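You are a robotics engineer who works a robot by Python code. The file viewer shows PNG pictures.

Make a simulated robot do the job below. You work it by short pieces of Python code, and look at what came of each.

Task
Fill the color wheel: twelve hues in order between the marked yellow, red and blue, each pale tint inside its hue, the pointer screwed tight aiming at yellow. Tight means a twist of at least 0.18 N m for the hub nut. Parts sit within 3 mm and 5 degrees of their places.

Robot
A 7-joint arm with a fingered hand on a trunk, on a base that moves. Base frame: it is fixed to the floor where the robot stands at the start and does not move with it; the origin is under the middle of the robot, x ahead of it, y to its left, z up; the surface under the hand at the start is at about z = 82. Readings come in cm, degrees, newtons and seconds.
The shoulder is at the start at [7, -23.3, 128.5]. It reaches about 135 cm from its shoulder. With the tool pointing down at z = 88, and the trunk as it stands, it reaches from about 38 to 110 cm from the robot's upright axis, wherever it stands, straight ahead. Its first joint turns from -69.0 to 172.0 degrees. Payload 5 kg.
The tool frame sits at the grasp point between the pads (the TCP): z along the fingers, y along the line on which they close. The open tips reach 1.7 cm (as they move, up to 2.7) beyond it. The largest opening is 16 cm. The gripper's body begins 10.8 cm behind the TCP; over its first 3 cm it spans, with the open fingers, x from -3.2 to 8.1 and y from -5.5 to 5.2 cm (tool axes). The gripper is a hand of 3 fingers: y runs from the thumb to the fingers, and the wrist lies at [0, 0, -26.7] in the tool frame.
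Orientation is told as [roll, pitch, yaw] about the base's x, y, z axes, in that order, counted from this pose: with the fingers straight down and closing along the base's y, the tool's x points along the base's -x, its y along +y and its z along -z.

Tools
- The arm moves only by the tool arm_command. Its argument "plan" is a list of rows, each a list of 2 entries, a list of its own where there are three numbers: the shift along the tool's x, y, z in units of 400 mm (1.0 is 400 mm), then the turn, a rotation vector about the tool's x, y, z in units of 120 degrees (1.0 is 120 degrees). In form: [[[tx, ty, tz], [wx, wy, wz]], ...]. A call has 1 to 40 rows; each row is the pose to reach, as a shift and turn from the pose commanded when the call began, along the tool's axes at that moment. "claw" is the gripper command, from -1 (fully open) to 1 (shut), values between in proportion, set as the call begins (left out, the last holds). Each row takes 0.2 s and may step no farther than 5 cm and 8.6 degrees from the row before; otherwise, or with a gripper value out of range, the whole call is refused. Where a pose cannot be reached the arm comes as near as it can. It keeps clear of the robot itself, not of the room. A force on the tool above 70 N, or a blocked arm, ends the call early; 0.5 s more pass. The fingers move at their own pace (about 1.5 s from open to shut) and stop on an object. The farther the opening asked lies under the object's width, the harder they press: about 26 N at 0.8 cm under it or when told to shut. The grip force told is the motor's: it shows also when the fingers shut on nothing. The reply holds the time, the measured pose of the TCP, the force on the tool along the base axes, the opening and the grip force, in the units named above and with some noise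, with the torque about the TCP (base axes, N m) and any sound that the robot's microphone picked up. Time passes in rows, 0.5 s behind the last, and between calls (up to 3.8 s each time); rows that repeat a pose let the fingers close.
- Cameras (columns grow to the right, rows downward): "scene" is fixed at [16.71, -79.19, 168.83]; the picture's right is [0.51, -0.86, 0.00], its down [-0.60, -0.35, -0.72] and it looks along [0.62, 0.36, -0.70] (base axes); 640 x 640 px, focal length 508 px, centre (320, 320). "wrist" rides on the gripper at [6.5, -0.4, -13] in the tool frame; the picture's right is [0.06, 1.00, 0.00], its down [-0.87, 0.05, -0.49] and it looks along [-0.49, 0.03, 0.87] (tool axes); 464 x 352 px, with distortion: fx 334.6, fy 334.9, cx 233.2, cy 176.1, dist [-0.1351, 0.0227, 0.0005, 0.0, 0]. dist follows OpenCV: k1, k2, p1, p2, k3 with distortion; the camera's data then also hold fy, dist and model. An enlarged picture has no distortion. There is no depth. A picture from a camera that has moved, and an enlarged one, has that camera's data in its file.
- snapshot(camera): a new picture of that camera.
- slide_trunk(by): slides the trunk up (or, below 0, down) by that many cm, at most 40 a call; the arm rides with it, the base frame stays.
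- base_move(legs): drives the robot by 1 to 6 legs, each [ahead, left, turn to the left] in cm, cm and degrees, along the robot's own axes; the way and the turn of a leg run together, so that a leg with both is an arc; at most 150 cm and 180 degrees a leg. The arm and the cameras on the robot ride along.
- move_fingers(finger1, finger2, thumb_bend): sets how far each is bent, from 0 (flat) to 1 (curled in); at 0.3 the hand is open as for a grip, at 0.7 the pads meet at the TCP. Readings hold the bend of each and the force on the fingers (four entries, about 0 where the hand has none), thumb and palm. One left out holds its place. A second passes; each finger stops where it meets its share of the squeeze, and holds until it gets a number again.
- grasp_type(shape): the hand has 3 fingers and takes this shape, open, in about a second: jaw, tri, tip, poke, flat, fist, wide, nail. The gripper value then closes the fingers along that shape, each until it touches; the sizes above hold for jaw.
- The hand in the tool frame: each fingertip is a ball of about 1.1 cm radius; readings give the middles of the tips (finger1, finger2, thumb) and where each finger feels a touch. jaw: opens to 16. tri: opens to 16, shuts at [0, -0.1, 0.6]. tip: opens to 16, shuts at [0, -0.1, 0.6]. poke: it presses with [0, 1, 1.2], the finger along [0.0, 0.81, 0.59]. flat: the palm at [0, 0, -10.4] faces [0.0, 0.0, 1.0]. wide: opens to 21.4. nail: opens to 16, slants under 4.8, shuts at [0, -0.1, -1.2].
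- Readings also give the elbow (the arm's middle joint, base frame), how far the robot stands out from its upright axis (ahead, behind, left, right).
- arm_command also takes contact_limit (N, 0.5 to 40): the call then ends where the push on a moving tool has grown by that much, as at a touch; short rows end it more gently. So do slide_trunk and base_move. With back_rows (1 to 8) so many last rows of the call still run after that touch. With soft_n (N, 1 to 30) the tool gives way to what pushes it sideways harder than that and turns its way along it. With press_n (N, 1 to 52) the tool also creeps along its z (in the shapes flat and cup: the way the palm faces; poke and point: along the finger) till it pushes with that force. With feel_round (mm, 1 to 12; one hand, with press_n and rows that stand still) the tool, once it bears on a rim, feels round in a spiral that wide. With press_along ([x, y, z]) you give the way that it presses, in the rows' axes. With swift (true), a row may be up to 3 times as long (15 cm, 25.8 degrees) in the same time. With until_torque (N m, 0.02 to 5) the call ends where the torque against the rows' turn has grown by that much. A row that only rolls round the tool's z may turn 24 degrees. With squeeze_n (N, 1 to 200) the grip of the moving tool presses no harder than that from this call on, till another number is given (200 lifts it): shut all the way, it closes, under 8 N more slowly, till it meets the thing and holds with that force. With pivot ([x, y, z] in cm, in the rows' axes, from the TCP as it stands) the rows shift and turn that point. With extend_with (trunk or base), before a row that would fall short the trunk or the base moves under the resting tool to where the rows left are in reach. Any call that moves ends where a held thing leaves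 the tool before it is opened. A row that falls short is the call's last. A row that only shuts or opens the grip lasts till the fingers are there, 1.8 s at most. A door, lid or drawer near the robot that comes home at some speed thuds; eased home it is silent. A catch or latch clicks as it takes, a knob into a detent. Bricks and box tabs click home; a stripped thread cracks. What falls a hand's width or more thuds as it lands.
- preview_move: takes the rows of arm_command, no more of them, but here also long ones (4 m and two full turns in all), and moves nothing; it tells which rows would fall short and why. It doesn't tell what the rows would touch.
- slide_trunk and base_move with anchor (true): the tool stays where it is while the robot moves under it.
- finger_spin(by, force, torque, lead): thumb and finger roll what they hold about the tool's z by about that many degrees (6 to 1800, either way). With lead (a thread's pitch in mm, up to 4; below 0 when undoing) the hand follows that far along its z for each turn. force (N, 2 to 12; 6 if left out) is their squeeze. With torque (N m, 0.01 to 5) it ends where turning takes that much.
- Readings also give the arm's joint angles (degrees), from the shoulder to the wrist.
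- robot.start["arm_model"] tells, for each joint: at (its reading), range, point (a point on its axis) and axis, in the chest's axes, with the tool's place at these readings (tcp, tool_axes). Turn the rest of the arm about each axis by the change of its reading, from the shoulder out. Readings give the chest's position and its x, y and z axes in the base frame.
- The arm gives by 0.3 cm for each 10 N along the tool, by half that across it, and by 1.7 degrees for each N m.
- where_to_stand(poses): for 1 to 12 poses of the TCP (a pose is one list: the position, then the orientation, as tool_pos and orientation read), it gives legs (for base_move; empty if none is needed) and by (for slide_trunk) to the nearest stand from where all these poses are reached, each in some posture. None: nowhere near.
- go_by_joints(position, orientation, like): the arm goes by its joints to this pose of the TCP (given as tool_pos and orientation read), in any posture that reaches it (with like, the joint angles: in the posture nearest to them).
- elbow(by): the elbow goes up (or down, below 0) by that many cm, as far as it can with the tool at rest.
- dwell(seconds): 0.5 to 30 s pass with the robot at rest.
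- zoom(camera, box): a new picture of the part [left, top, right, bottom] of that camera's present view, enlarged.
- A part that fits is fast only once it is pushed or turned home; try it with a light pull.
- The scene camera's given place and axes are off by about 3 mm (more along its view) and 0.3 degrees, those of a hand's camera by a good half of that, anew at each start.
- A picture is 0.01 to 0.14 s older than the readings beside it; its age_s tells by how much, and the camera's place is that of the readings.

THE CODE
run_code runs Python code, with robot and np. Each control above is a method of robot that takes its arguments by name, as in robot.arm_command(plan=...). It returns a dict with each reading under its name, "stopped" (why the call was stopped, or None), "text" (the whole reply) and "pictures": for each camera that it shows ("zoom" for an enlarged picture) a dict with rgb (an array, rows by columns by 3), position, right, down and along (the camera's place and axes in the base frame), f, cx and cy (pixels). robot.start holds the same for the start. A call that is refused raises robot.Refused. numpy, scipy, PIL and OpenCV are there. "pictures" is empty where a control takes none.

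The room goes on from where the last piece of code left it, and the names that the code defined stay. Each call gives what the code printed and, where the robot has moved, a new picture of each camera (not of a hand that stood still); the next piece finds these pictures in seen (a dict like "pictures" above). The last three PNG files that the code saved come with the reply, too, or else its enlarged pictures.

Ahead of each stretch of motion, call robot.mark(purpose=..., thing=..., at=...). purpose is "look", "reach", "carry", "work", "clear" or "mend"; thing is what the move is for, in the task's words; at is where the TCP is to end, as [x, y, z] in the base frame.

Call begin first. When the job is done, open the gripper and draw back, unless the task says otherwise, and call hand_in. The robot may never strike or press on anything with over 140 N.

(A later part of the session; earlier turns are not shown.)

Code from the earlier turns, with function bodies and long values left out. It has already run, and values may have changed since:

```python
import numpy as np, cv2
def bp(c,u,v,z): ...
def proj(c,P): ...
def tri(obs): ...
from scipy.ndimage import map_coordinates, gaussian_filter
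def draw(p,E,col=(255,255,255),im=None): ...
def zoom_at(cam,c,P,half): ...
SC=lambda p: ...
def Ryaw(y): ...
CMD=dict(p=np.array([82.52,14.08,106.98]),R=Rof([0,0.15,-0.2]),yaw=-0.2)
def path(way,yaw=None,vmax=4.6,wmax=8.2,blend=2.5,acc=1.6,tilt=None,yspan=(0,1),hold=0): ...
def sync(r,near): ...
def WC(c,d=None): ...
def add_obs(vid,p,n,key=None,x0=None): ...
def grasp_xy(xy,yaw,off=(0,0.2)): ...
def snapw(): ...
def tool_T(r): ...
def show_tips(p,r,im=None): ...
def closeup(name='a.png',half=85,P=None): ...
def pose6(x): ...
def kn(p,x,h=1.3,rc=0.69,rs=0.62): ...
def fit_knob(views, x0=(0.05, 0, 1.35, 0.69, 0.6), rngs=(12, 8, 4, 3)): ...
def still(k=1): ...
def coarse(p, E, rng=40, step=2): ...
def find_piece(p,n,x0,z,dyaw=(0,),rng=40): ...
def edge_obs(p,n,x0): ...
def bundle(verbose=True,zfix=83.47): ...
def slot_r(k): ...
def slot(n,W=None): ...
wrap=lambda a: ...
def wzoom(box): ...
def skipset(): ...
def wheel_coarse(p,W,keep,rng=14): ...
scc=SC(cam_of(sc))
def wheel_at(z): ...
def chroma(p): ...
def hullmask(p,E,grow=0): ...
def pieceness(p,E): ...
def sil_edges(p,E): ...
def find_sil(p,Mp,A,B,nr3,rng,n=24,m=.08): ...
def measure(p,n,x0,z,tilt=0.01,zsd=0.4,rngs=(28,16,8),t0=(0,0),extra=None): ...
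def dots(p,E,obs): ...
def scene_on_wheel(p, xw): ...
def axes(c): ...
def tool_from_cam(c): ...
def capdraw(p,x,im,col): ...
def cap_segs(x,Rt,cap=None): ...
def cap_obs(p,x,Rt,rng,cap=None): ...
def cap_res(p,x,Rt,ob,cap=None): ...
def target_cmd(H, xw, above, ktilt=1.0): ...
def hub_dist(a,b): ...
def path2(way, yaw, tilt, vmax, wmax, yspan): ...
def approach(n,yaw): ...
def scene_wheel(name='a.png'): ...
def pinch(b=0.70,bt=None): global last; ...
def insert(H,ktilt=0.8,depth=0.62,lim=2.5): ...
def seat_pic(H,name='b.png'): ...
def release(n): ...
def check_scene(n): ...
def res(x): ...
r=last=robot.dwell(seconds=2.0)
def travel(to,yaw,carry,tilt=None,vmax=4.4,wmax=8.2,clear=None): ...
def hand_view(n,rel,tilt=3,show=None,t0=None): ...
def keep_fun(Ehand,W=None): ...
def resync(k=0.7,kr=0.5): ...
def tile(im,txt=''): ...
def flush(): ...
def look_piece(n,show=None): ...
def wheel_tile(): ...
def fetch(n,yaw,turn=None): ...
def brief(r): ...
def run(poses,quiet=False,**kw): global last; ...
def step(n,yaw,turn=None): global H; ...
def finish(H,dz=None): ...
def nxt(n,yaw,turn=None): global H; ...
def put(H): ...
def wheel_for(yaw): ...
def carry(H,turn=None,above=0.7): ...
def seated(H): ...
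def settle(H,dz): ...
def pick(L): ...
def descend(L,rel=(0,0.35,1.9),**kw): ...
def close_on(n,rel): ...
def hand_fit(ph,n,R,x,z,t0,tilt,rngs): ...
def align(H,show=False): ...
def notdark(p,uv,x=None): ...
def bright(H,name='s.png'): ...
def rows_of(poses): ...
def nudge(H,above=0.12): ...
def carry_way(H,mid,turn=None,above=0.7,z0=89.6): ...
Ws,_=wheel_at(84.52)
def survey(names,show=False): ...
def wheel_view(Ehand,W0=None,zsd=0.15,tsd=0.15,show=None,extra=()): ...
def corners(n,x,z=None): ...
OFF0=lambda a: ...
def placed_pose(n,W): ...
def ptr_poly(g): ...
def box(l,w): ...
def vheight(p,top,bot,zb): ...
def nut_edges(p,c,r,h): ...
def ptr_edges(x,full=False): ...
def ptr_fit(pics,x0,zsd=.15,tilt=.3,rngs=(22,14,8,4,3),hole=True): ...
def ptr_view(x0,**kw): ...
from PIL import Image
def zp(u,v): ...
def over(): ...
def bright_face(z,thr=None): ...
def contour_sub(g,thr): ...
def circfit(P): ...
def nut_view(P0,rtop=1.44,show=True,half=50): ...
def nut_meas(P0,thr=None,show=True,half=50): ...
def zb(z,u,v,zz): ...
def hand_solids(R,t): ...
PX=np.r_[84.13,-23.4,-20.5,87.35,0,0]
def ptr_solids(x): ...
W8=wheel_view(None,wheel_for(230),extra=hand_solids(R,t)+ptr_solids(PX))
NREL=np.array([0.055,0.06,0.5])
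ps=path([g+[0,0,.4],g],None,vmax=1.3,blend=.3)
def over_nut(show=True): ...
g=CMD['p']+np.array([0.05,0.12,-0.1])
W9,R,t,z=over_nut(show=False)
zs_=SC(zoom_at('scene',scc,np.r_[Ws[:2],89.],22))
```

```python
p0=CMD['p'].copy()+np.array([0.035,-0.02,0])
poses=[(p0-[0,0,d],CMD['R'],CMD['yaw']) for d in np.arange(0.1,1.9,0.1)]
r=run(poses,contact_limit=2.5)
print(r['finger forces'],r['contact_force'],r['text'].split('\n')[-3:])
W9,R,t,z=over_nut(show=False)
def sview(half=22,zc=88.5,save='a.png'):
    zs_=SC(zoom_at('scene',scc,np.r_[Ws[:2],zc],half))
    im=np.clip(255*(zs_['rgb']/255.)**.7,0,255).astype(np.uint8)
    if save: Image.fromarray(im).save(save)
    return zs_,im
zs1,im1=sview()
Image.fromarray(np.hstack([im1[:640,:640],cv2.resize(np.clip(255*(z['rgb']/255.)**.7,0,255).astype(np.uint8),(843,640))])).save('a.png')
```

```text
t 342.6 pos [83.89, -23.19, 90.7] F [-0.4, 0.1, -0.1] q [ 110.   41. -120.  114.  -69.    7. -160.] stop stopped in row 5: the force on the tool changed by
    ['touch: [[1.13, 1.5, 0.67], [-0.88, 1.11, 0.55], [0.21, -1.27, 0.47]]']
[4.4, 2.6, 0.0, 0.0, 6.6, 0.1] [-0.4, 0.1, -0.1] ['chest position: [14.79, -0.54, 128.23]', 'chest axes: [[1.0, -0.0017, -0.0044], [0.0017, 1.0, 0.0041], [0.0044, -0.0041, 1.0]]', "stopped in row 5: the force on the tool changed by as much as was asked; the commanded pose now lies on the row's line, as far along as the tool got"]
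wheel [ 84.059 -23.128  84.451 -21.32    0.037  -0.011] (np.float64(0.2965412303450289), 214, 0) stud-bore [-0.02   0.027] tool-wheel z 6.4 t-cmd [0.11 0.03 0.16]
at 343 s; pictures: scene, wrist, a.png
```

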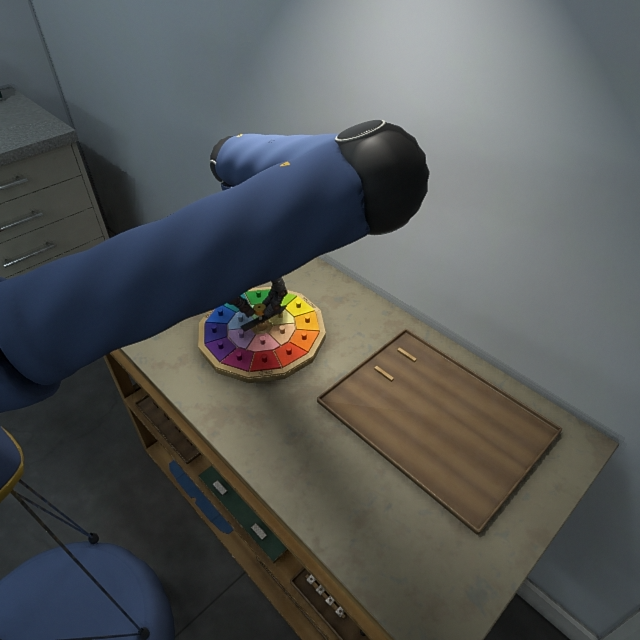

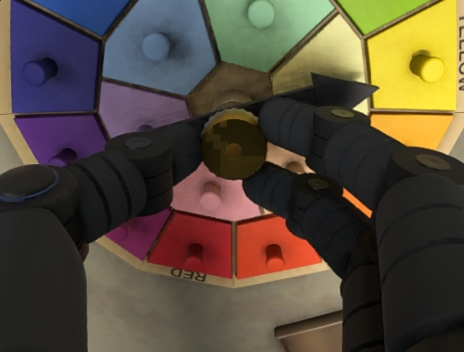

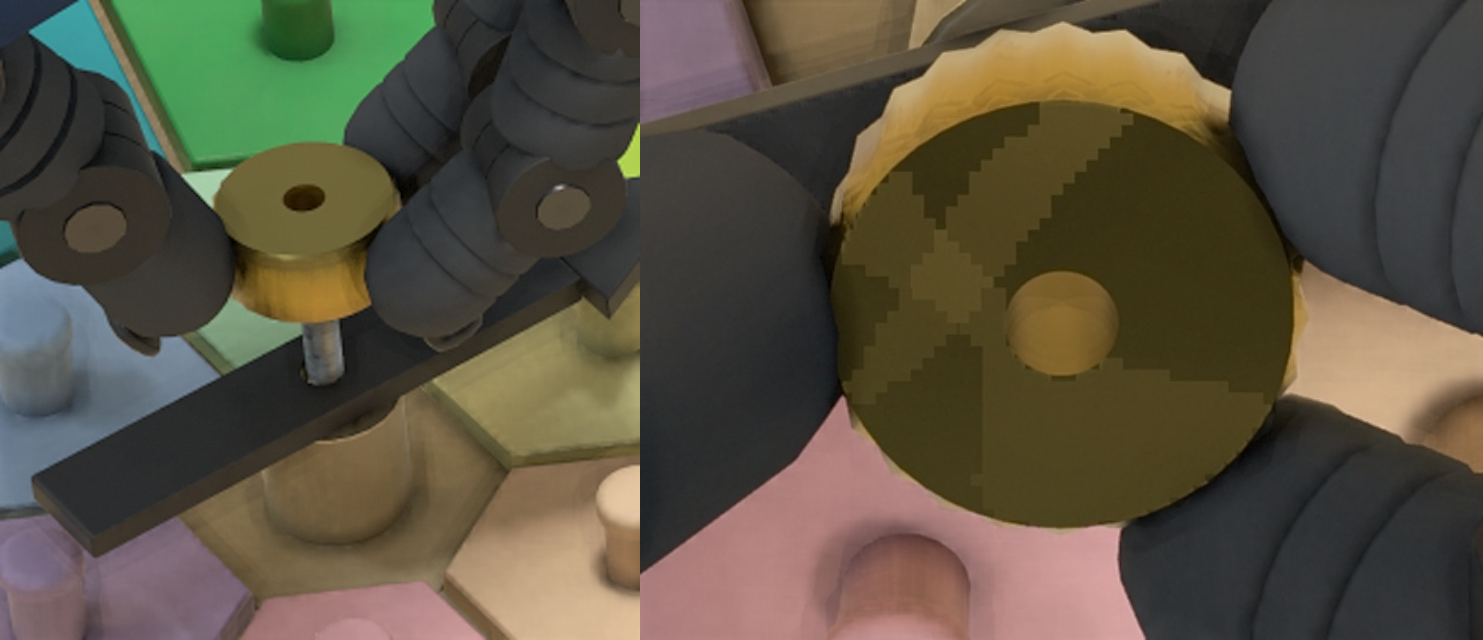

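```python
robot.mark(purpose='work',thing='hub nut',at=[84.0,-23.2,89.2])
r=run(still(4),press_n=2.5)
print(r['finger forces'],r['contact_force'],r['moment'],r['text'].split('\n')[-2:])
W9,R,t,z=over_nut(show=False)
def both(z):
    zs1,im1=sview(save=None)
    Image.fromarray(np.hstack([im1[:640,:640],cv2.resize(np.clip(255*(z['rgb']/255.)**.7,0,255).astype(np.uint8),(843,640))])).save('a.png');return zs1
zs2=both(z)
```

```text
t 343.7 pos [83.95, -23.14, 90.78] F [0.6, -1.4, 1.2] q [ 110.   41. -120.  114.  -69.    7. -160.] stop 
    ['mean force: [-0.46, -0.96, 0.93]', 'touch: [[1.15, 1.43, 0.69], [-0.88, 1.07, 0.64], [0.13, -1.3, 0.49]]']
[4.9, 3.4, 0.1, 0.0, 6.2, 0.1] [0.6, -1.4, 1.2] [-0.05, -0.01, 0.02] ['chest position: [14.78, -0.54, 128.23]', 'chest axes: [[1.0, -0.0017, -0.0043], [0.0018, 1.0, 0.0041], [0.0043, -0.0041, 1.0]]']
wheel [ 83.961 -23.133  84.432 -21.232   0.077   0.014] (np.float64(0.3201021494145639), 217, 0) stud-bore [0.04  0.001] tool-wheel z 6.33 t-cmd [-0.11 -0.   -0.02]
at 344 s; pictures: scene, wrist, a.png
```

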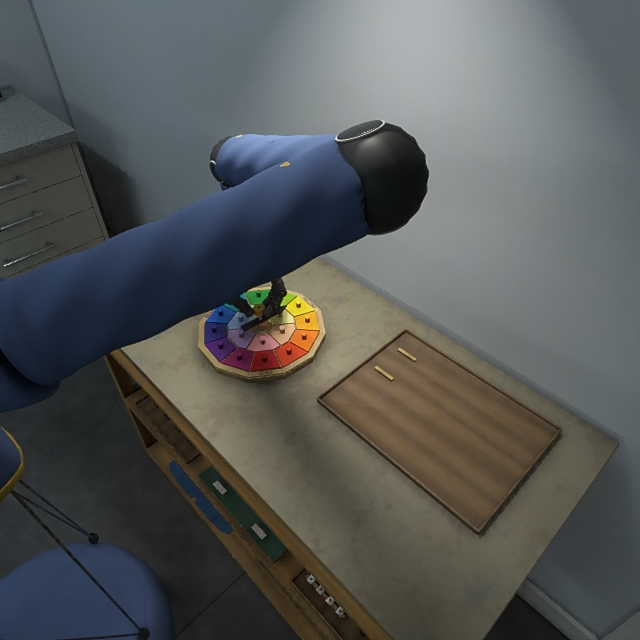

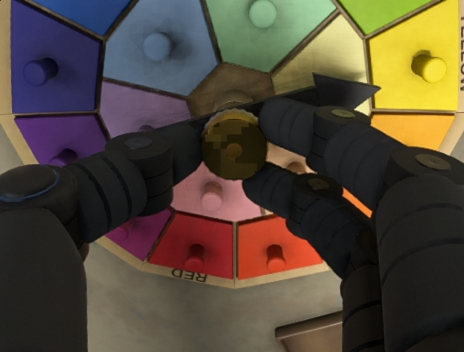

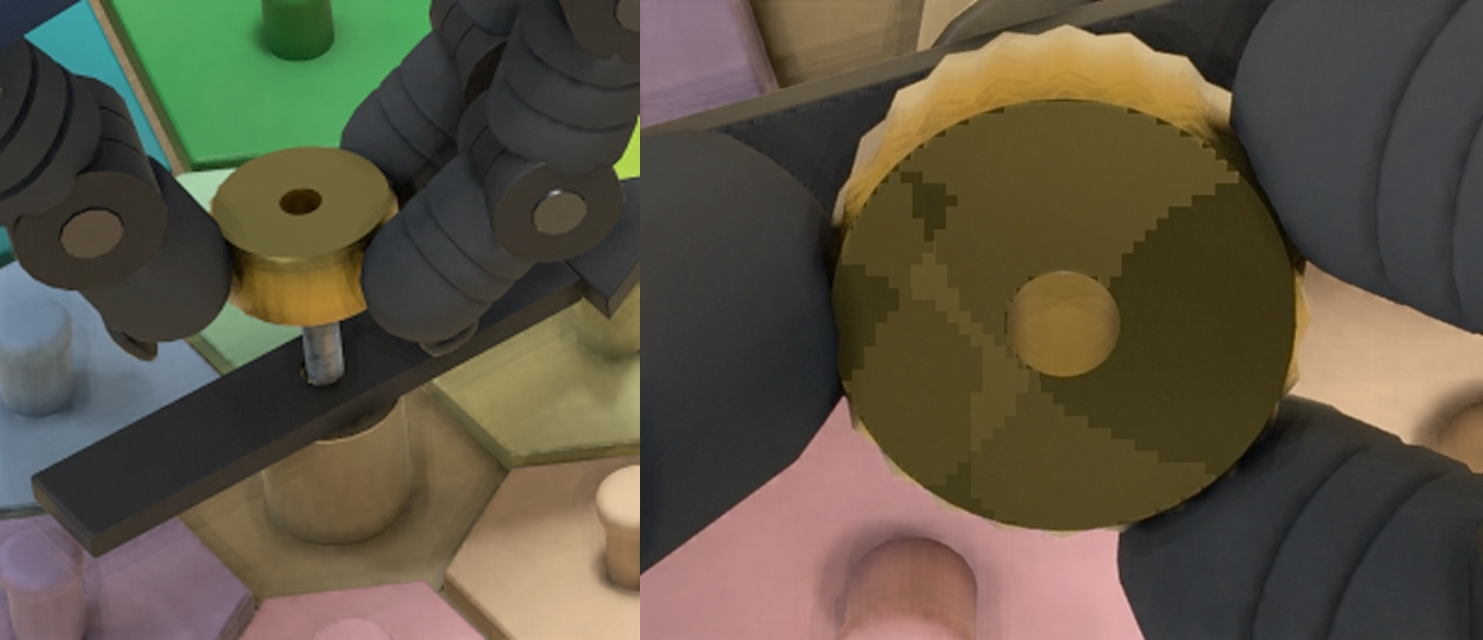

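```python
print(Ws)
zA=SC(zoom_at('scene',scc,np.r_[Ws[:2],89.],27))
imA=np.clip(255*(zA['rgb']/255.)**.7,0,255).astype(np.uint8)
print(imA.shape)
u0=proj(zA,np.r_[Ws[:2],89.]);print(u0)
big=cv2.resize(imA[120:480,140:500],None,fx=3,fy=3,interpolation=cv2.INTER_CUBIC)
for zz in (Ws[2],Ws[2]+2.9,Ws[2]+4.65,Ws[2]+5.83):
    u=(proj(zA,np.r_[Ws[:2],zz])-[140,120])*3;cv2.drawMarker(big,(int(u[0]),int(u[1])),(255,0,0),cv2.MARKER_CROSS,12);print(zz,u)
Image.fromarray(big).save('a.png')
```

```text
[ 84.203 -23.545  84.52  -21.16 ]
(640, 640, 3)
[319.814 320.102]
84.52 [ 596.314 1089.498]
87.42 [559.839 775.75 ]
89.17 [537.226 581.234]
90.35 [521.713 447.795]
at 344 s; pictures: a.png
```

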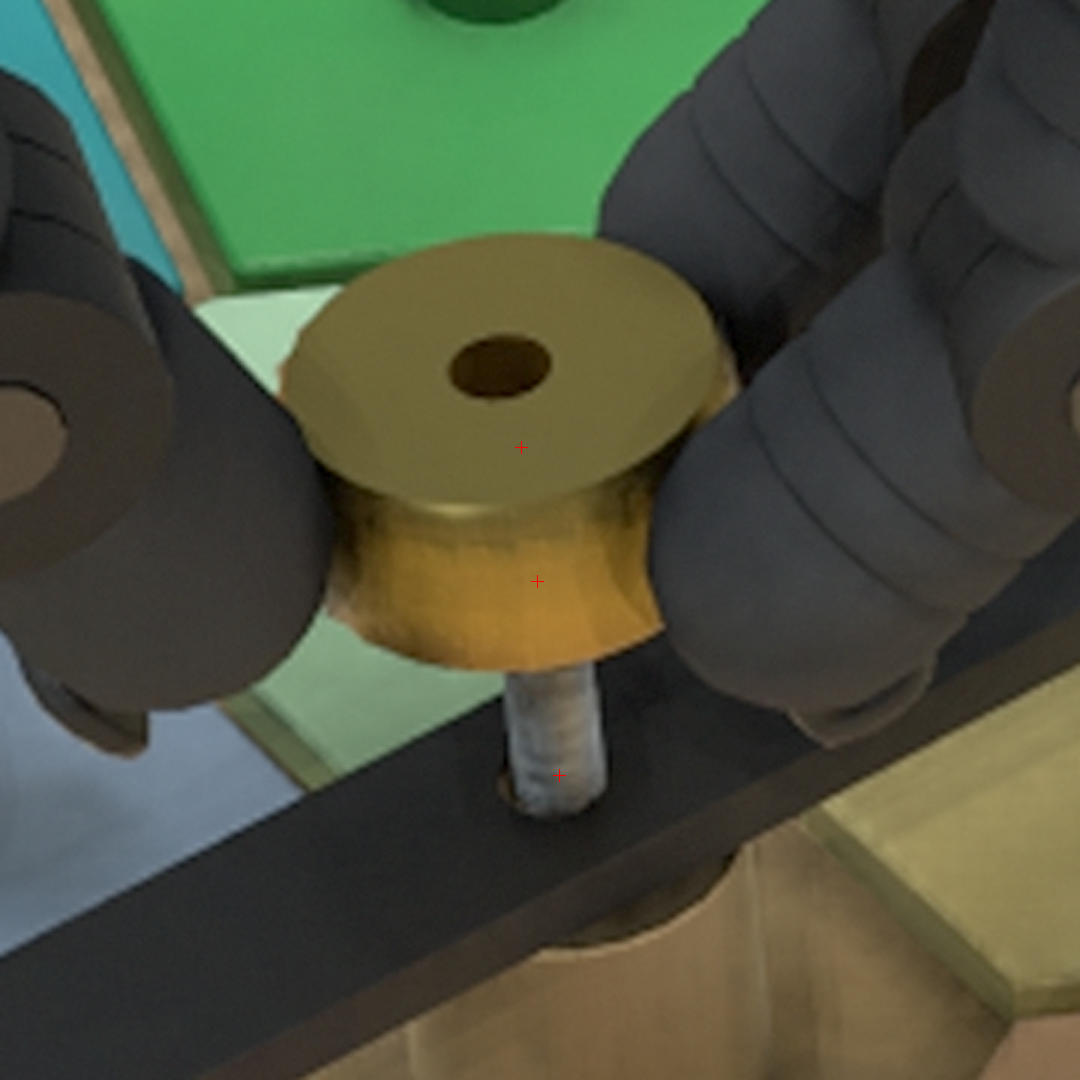

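```python
def tri_nut(zA,uvA,z,uvW,W):
    # shift the wrist camera into the scene's wheel frame
    zz=dict(z);zz['position']=z['position']+(Ws[:3]-W[:3])
    P,e=tri([(zA,tuple(np.array(a) for a in uvA)),(zz,tuple(np.array(a) for a in uvW))]);return P,e
uvW=((1063-640)/843*z['rgb'].shape[1],323/640*z['rgb'].shape[0])
P,e=tri_nut(zA,(140+501/3,120+366/3),z,uvW,W9)
Rz_,tz=R,t
print('top centre rel wheel',(P-Ws[:3]).round(3),e,'in tool',(R.T@(P-Ws[:3]+W9[:3]-t)).round(3))
zz=P[2]
pts=[(281,385),(300,335),(350,283),(430,245),(520,233),(600,240),(680,277),(715,330),(700,410),(600,480),(460,502),(370,483)]
Q=np.array([bp(zA,np.array(140+u/3),np.array(120+v/3),zz) for u,v in pts]);print(circfit(Q))
for dz in (1.3,1.4,1.5):
    Q=np.array([bp(zA,np.array(140+u/3),np.array(120+v/3),zz-dz) for u,v in [(330,610),(375,645),(440,665),(510,672),(590,660),(660,630)]]);print(dz,np.linalg.norm(Q[:,:2]-P[:2],axis=1).round(2))
Image.fromarray(z['rgb']).resize((232,176)).save('a.png')
```

```text
top centre rel wheel [0.115 0.187 6.36 ] [array([0.1, 0.3]), array([-0.3, -0.1])] in tool [ 0.299  0.054 -0.032]
(array([ 84.316, -23.367]), np.float64(1.342055077476735), np.float64(0.04149222911853073))
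1.3 [1.46 1.49 1.48 1.5  1.5  1.5 ]
1.4 [1.41 1.41 1.38 1.39 1.4  1.41]
1.5 [1.37 1.34 1.29 1.29 1.29 1.32]
at 344 s; pictures: a.png
```

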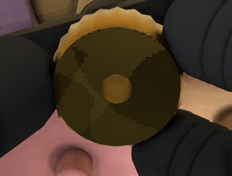

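```python
NREL=np.array([0.30,0.054,-0.03]);NPIV=np.array([0.27,0.21])
def hand_solids(R,t):
    a=np.linspace(0,2*np.pi,14)
    k=np.c_[NREL[0]+1.6*np.cos(a),NREL[1]+1.6*np.sin(a),0*a-.05]
    return [np.vstack([k,k+[0,0,1.5]])@R.T+t]
p0=CMD['p'].copy();d=np.array([-0.10,-0.165,0])
r=run([(p0+d*.5+[0,0,.1],CMD['R'],CMD['yaw']),(p0+d+[0,0,.08],CMD['R'],CMD['yaw'])])
W9,R,t,z=over_nut(show=False)
zs2=both(z)
```

```text
t 344.4 pos [83.86, -23.39, 90.65] F [0.7, 0.7, -0.8] q [ 110.   41. -120.  114.  -69.    7. -160.] stop 
    ['touch: [[1.12, 1.51, 0.72], [-0.86, 1.1, 0.63], [0.21, -1.26, 0.5]]']
wheel [ 84.053 -23.12   84.45  -21.267   0.109   0.008] (np.float64(0.4000483128314459), 209, 0) stud-bore [-0.096  0.04 ] tool-wheel z 6.37 t-cmd [ 0.07 -0.05 -0.04]
at 344 s; pictures: scene, wrist, a.png
```

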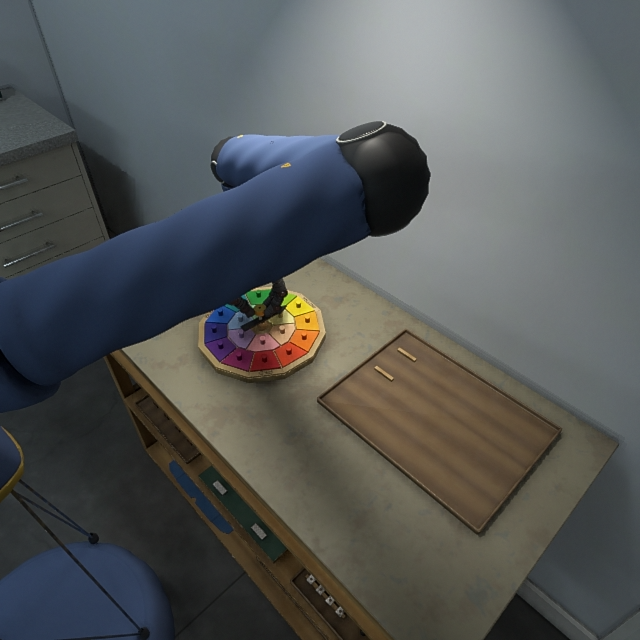

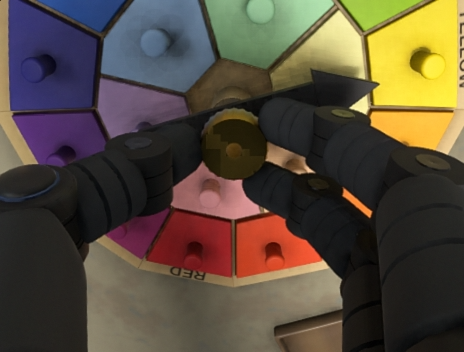

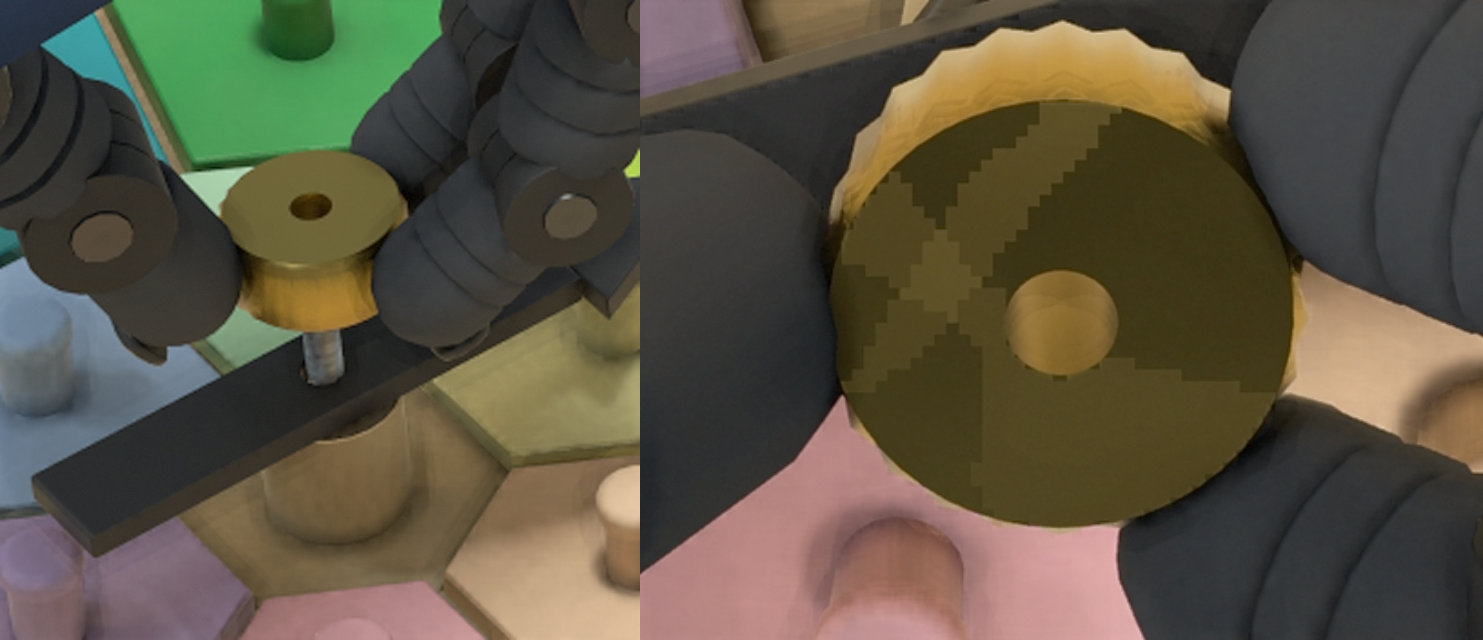

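```python
p0=CMD['p'].copy()+np.array([-0.075,0.03,0])
poses=[(p0-[0,0,d],CMD['R'],CMD['yaw']) for d in np.arange(0.03,1.9,0.1)]
r=run(poses,contact_limit=3.0)
print(r['finger forces'],r['contact_force'],r['text'].split('\n')[-1:])
W9,R,t,z=over_nut(show=False)
zs2=both(z)
```

```text
t 347.9 pos [83.74, -23.19, 89.3] F [0.0, -2.9, -0.2] q [ 110.   41. -121.  114.  -68.    6. -160.] stop stopped in row 15: the force on the tool changed b
    ['touch: [[1.11, 1.49, 0.68], [-0.87, 1.11, 0.56], [0.24, -1.22, 0.52]]']
[5.6, 3.3, 0.1, 0.1, 5.6, 0.0] [0.0, -2.9, -0.2] ["stopped in row 15: the force on the tool changed by as much as was asked; the commanded pose now lies on the row's line, as far along as the tool got"]
wheel [ 84.069 -23.225  84.416 -21.318   0.068  -0.007] (np.float64(0.3253625558172353), 202, 0) stud-bore [ 0.008 -0.058] tool-wheel z 5.14 t-cmd [ 0.09 -0.17  0.25]
at 348 s; pictures: scene, wrist, a.png
```

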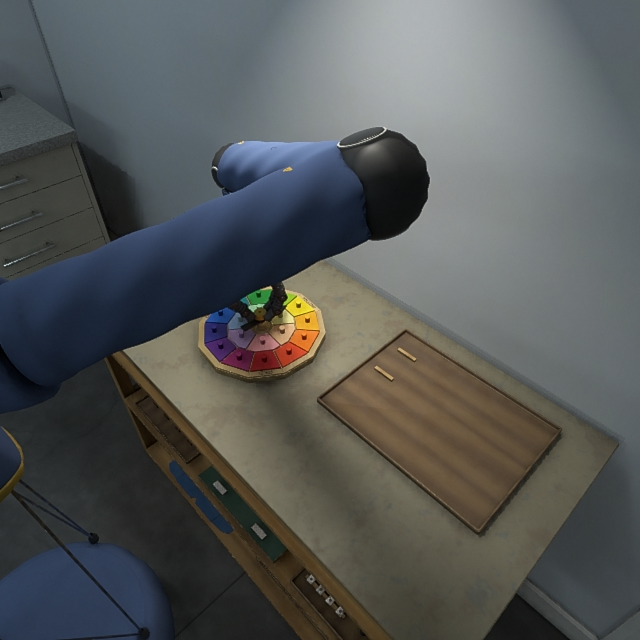

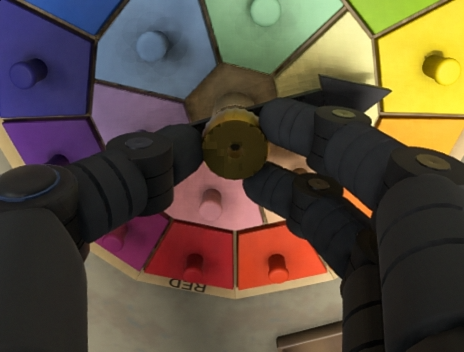

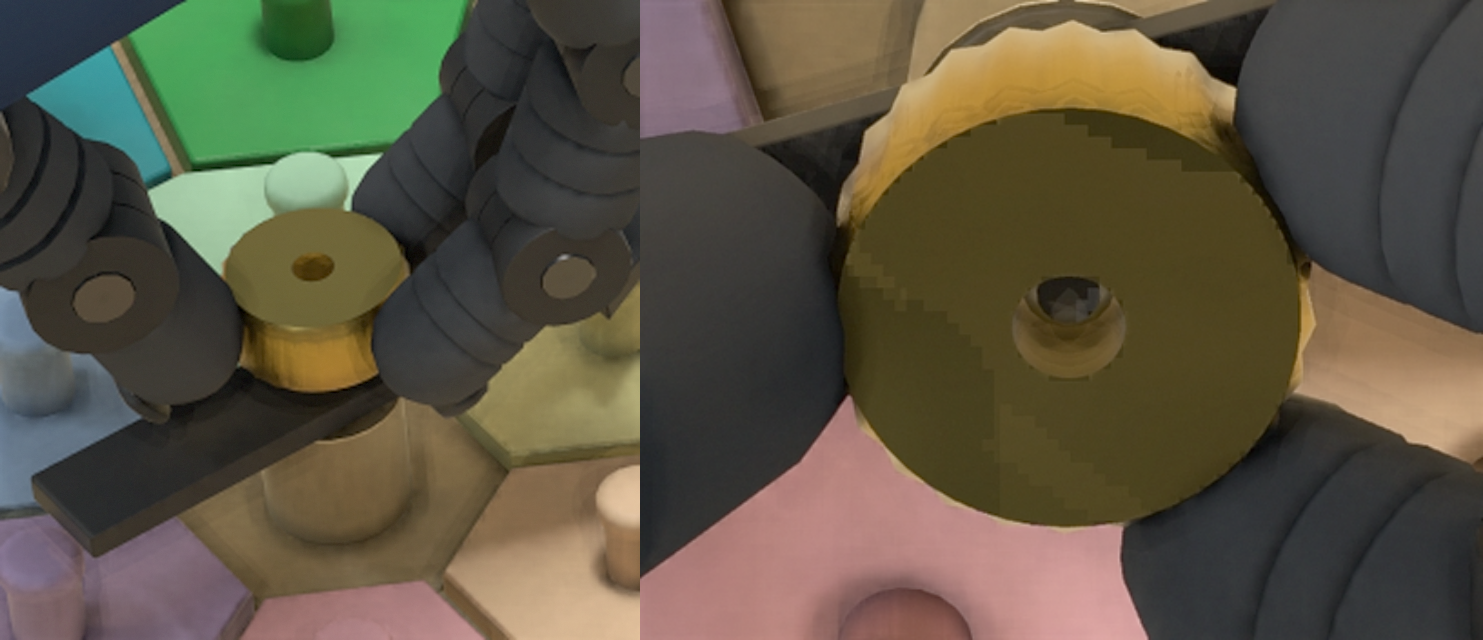

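```python
q=CMD['p']+np.array([0,-0.08,0])
r=run([(q,CMD['R'],CMD['yaw'])]*4,press_n=2.5)
print(r['finger forces'],r['contact_force'],r['moment'],r['text'].split('\n')[-1:])
W9,R,t,z=over_nut(show=False)
zs2=both(z)
```

```text
t 348.9 pos [83.74, -23.24, 89.29] F [1.8, 2.0, 1.1] q [ 109.   41. -121.  114.  -68.    6. -160.] stop 
    ['mean force: [0.5, 0.24, 2.01]', 'touch: [[1.11, 1.55, 0.69], [-0.94, 1.11, 0.6], [0.21, -1.25, 0.45]]']
[6.1, 2.1, 0.0, 0.0, 6.7, 0.0] [1.8, 2.0, 1.1] [0.03, -0.05, 0.02] ['chest axes: [[1.0, -0.0018, -0.0043], [0.0018, 1.0, 0.0039], [0.0043, -0.0039, 1.0]]']
wheel [ 84.041 -23.171  84.55  -21.223   0.081   0.021] (np.float64(0.2967017050636932), 202, 0) stud-bore [ 0.    -0.015] tool-wheel z 5.12 t-cmd [ 0.07 -0.11  0.38]
at 349 s; pictures: scene, wrist, a.png
```

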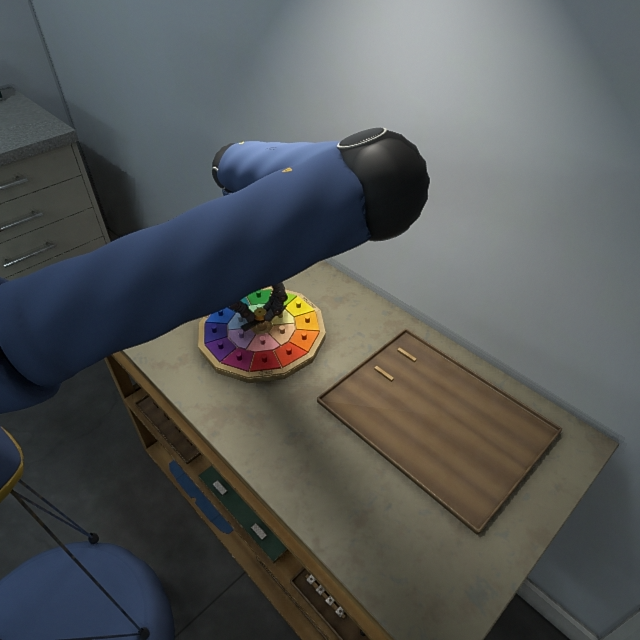

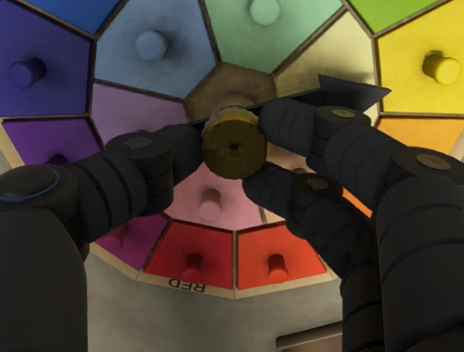

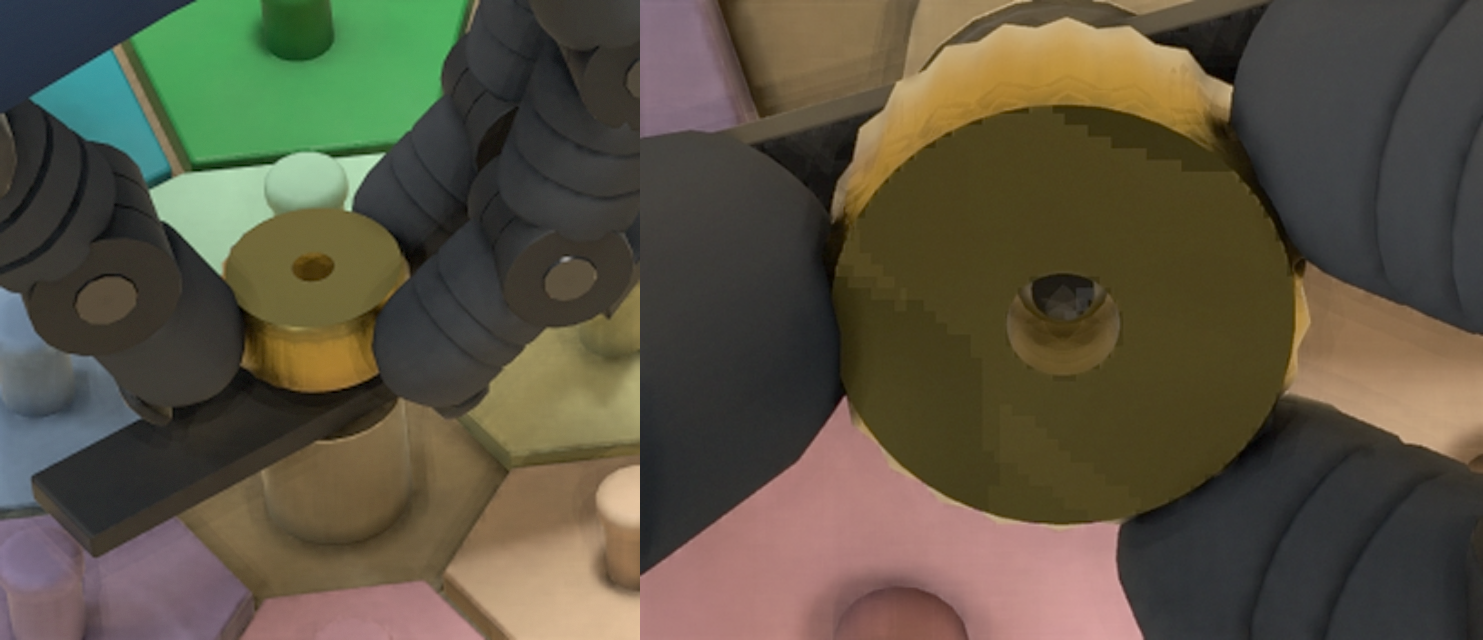

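```python
def nut_top(save=None):
    """height of the nut's top over the wheel, from the bore's centre in the fixed camera"""
    zA=SC(zoom_at('scene',scc,np.r_[Ws[:2],89.],27));a=zA['rgb'].astype(np.float32)
    zsamp=np.arange(4.3,6.0,0.01);best=[]
    g=cv2.GaussianBlur(a,(0,0),1.0);th=np.linspace(0,2*np.pi,40,endpoint=False)
    for dz in zsamp:
        def ring(r):
            u=proj(zA,np.c_[Ws[0]+r*np.cos(th),Ws[1]+r*np.sin(th),0*th+Ws[2]+dz])
            return np.stack([map_coordinates(g[...,k],[u[:,1]-.5,u[:,0]-.5],order=1) for k in range(3)],-1)
        best.append(np.linalg.norm(ring(.28)-ring(.38),axis=1).clip(0,25).mean())
    best=np.array(best);i=best.argmax()
    return zsamp[i],best[i]
print(nut_top())
def turn(deg,step=15.,piv=(0,0),dz=0.,hold=0,**kw):
    """roll about the tool's z (clockwise from above for deg>0) through the pivot"""
    global last
    n=max(1,int(np.ceil(abs(deg)/step)))
    for N in range(n,n+6):
        i=np.arange(N)+.5;w=np.minimum(1,np.minimum(i,N-i)/1.3+.1)
        if (abs(deg)*w/w.sum()).max()<=step: break
    f=np.cumsum(w)/w.sum();f=np.r_[f,[1]*hold]
    plan=[[[0,0,float(dz*a/40)],[0,0,float(deg*a/120)]] for a in f]
    if any(piv): kw['pivot']=[float(piv[0]),float(piv[1]),0.]
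    r=robot.arm_command(plan=plan,**kw);last=r
    j7=r['joint angles'][6];sync(r,69.5-j7)
    brief(r);print('  ',r['stopped'],'moment',r['moment'],'ff',r['finger forces'],'gap',r['finger_gap'],'yaw',round(CMD['yaw'],1),r['orientation'],[l for l in r['text'].split('\n') if l.split(':')[0] not in robot.start and not l.startswith(('joints allow','stopped'))])
    return r
r=turn(165,15,piv=(0.27,0.21),press_n=2.0,soft_n=2.0,until_torque=0.1)
print(nut_top())
W9,R,t,z=over_nut(show=False)
zs2=both(z)
```

```text
(np.float64(5.079999999999983), np.float32(25.0))
t 351.9 pos [84.39, -23.15, 89.4] F [1.9, 1.8, 0.7] q [  98.   44. -105.  112.  -80.    2.    3.] stop 
   None moment [0.01, 0.01, 0.0] ff [5.2, 2.9, 0.0, 0.0, 7.1, 0.0] gap 1.87 yaw 65.0 [0.1, -0.2, 65.0] ['touch: [[1.08, 1.32, 0.67], [-0.88, 1.04, 0.65], [0.16, -1.3, 0.48]]']
(np.float64(4.799999999999989), np.float32(0.879389))
wheel [ 84.29  -23.431  84.397 -21.365   0.055   0.017] (np.float64(0.3231132047416632), 213, 0) stud-bore [0.057 0.016] tool-wheel z 5.1 t-cmd [ 0.02 -0.05  0.1 ]
at 352 s; pictures: scene, wrist, a.png
```

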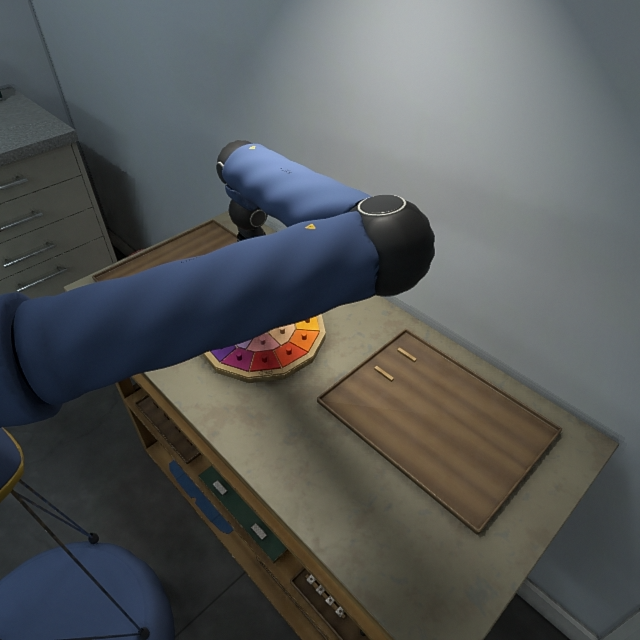

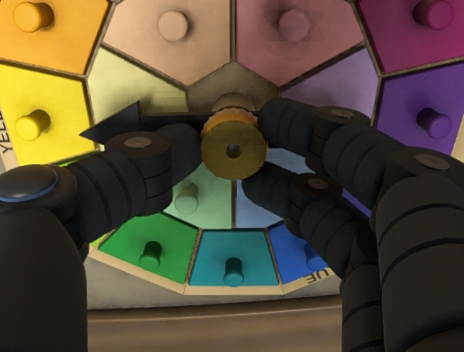

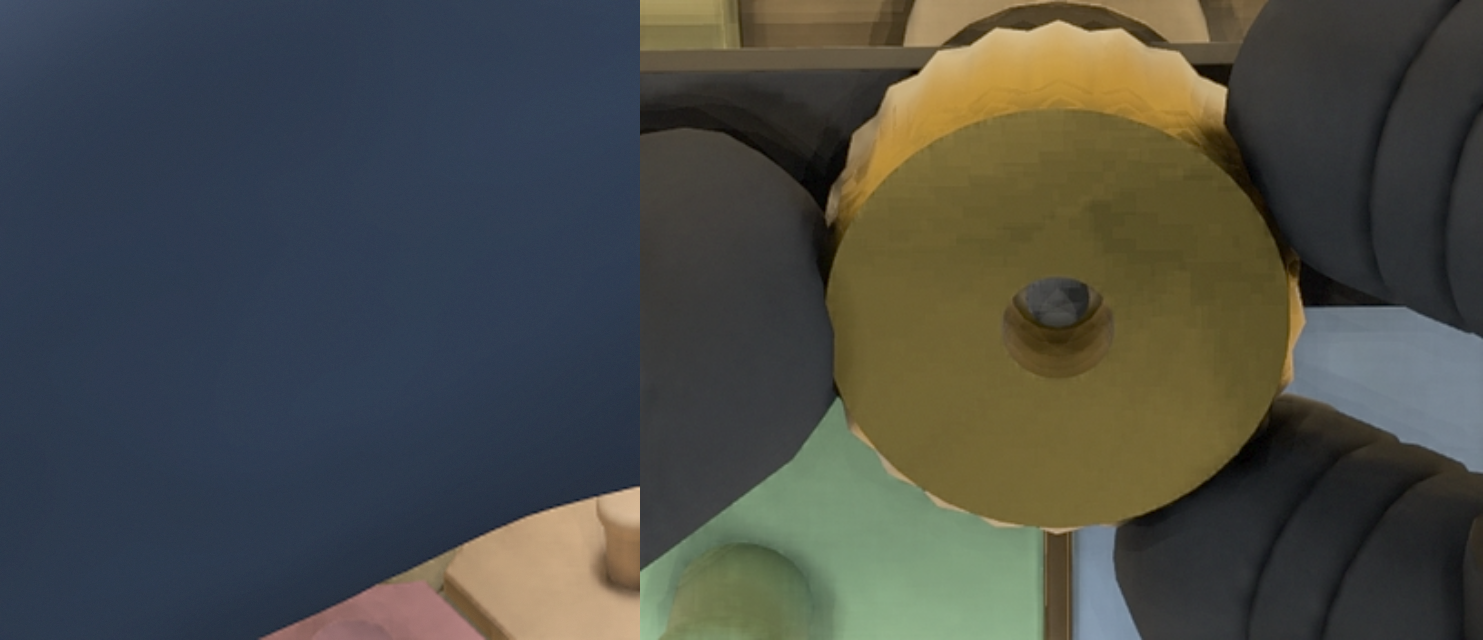

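```python
def bore(save=None):
    wc,_=snapw();wc=WC(wc);R,t=tool_from_cam(wc)
    z=WC(zoom_at('wrist',wc,t+R@NREL,14));return z
b1=bore()
r=turn(160,18,piv=(0.27,0.21),press_n=2.0,soft_n=2.0,until_torque=0.1)
print(r['joint angles'],r["joints allow a turn about the tool's z of"],r['elbow'])
W9,R,t,z=over_nut(show=False);b2=bore()
g=lambda p:np.clip(255*(p['rgb'][:352]/255.)**.6,0,255).astype(np.uint8)
Image.fromarray(np.hstack([g(b1),g(b2),g(z)])).save('a.png')
```

```text
t 354.8 pos [83.84, -23.54, 89.37] F [1.9, -0.2, 0.5] q [ 92.  45. -96. 112. -85.  -0. 162.] stop 
   None moment [-0.01, -0.01, 0.04] ff [6.0, 3.1, 0.0, 0.1, 5.9, 0.0] gap 1.86 yaw -95.1 [-0.1, 0.1, -95.1] ['touch: [[1.13, 1.54, 0.64], [-0.93, 1.17, 0.62], [0.2, -1.35, 0.51]]']
[92.5, 45.1, -96.4, 112.3, -85.1, -0.4, 162.2] [10.0, -340.0] [63.35, -60.32, 129.63]
wheel [ 83.996 -23.251  84.271 -21.243   0.01   -0.006] (np.float64(0.44534287512652243), 230, 0) stud-bore [ 0.004 -0.047] tool-wheel z 5.04 t-cmd [ 0.07  0.04 -0.05]
at 355 s; pictures: scene, wrist, a.png
```

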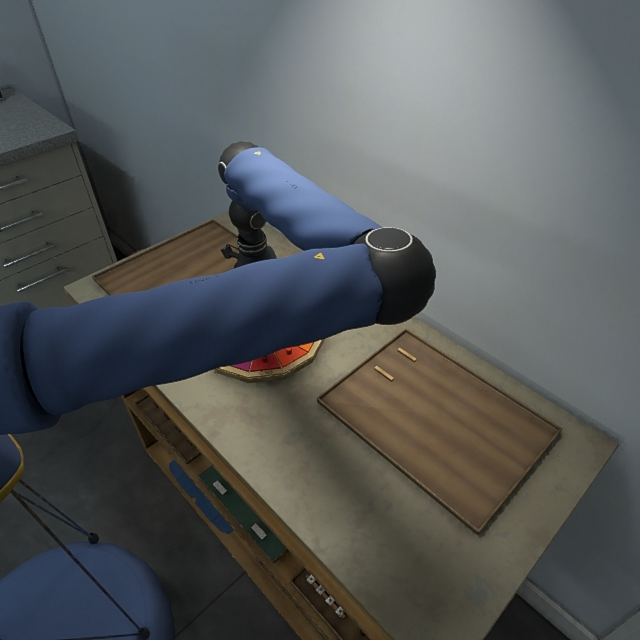

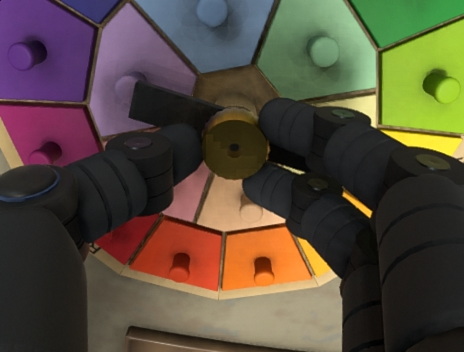

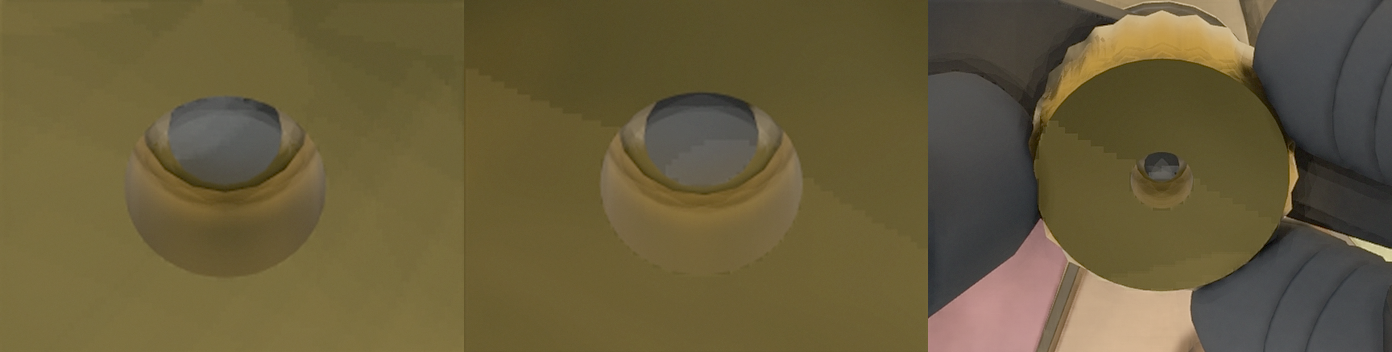

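```python
PIV=(0.,0.18)
def windback(deg,shift,claw=0.55,step=23.5):
    global last
    n=int(np.ceil(abs(deg)/step))
    for N in range(n,n+6):
        i=np.arange(N)+.5;w=np.minimum(1,np.minimum(i,N-i)/1.2+.1)
        if (abs(deg)*w/w.sum()).max()<=step: break
    f=np.cumsum(w)/w.sum();s=[float(a/40) for a in shift]
    plan=[[[a*.4 for a in s],[0,0,0]],[s,[0,0,0]]]+[[s,[0,0,float(-deg*a/120)]] for a in f]
    r=robot.arm_command(plan=plan,claw=claw,pivot=[PIV[0],PIV[1],0.]);last=r
    sync(r,69.5-r['joint angles'][6]);brief(r);print('  ',r['stopped'],'gap',r['finger_gap'],'yaw',round(CMD['yaw'],1),r['orientation'],r['elbow'],r["joints allow a turn about the tool's z of"],r.get('touch'))
    return r
def status(ntop):
    """wheel, pointer and nut as the wrist camera sees them; ntop = nut's top over the wheel"""
    wc,_=snapw();wc=WC(wc);R,t=tool_from_cam(wc)
    W=wheel_view(None,wheel_for(CMD['yaw']),extra=hand_solids(R,t)+ptr_solids(PX))[0]
    rel=R.T@(W[:3]+[0,0,ntop]-t);z=WC(zoom_at('wrist',wc,W[:3]+[0,0,ntop-.6],50))
    print('wheel',W.round(2),'tool-wheel z',round(t[2]-W[2],2),'nut in tool (kinematic)',(rel+[-.03,.18,0]).round(2))
    im=np.clip(255*(z['rgb']/255.)**.65,0,255).astype(np.uint8)
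    for rr in (.335,1.385):
        for a in np.linspace(0,2*np.pi,30):
            u=proj(z,W[:3]+[rr*np.cos(a),rr*np.sin(a),ntop]);cv2.circle(im,(int(u[0]),int(u[1])),0,(0,255,255),-1)
    b=WC(zoom_at('wrist',wc,W[:3]+[0,0,ntop],14))
    Image.fromarray(np.hstack([im[:352],g(b)])).save('a.png')
    return dict(W=W,R=R,t=t,rel=rel+[-.03,.18,0],z=z,b=b,wc=wc)
r=windback(330,(0.25,0.05,-0.06))
S1=status(4.99)
```

```text
t 359.1 pos [83.96, -23.11, 89.45] F [-1.2, -1.1, 0.1] q [ 115.   37. -130.  114.  -61.    9. -163.] stop 
   None gap 3.51 yaw 235.2 [-0.1, 0.0, -124.8] [64.18, -55.52, 145.78] [340.0, -10.0] None
wheel [ 84.1  -23.1   84.49 -21.2    0.11   0.02] tool-wheel z 5.1 nut in tool (kinematic) [-0.01  0.2   0.11]
at 359 s; pictures: scene, wrist, a.png
```

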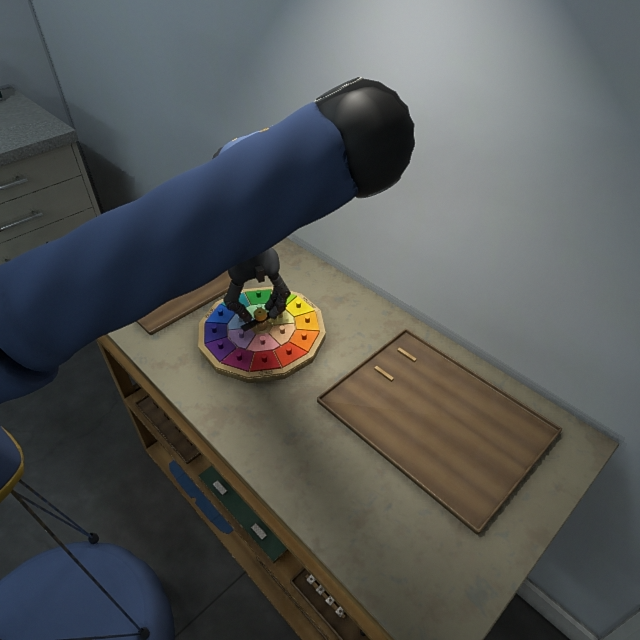

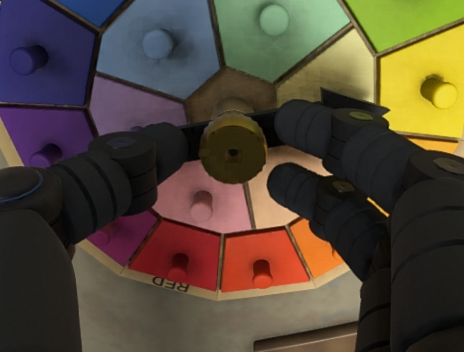

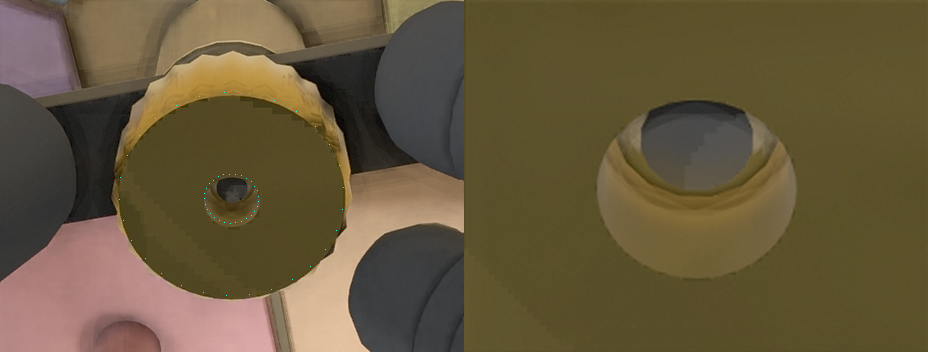

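```python
print(nut_top())
zP=SC(zoom_at('scene',scc,np.r_[Ws[:2]+[1.2,-.5],87.3],36))
im=np.clip(255*(zP['rgb']/255.)**.7,0,255).astype(np.uint8)
for yw,c in ((Ws[3],(255,0,0)),):
    draw(zP,ptr_edges(np.r_[Ws[:2],yw,Ws[2]+2.82,0,0]),c,im)
Image.fromarray(im).resize((960,960),Image.LANCZOS).save('a.png')
```

```text
(np.float64(4.979999999999985), np.float32(25.0))
at 359 s; pictures: a.png
```

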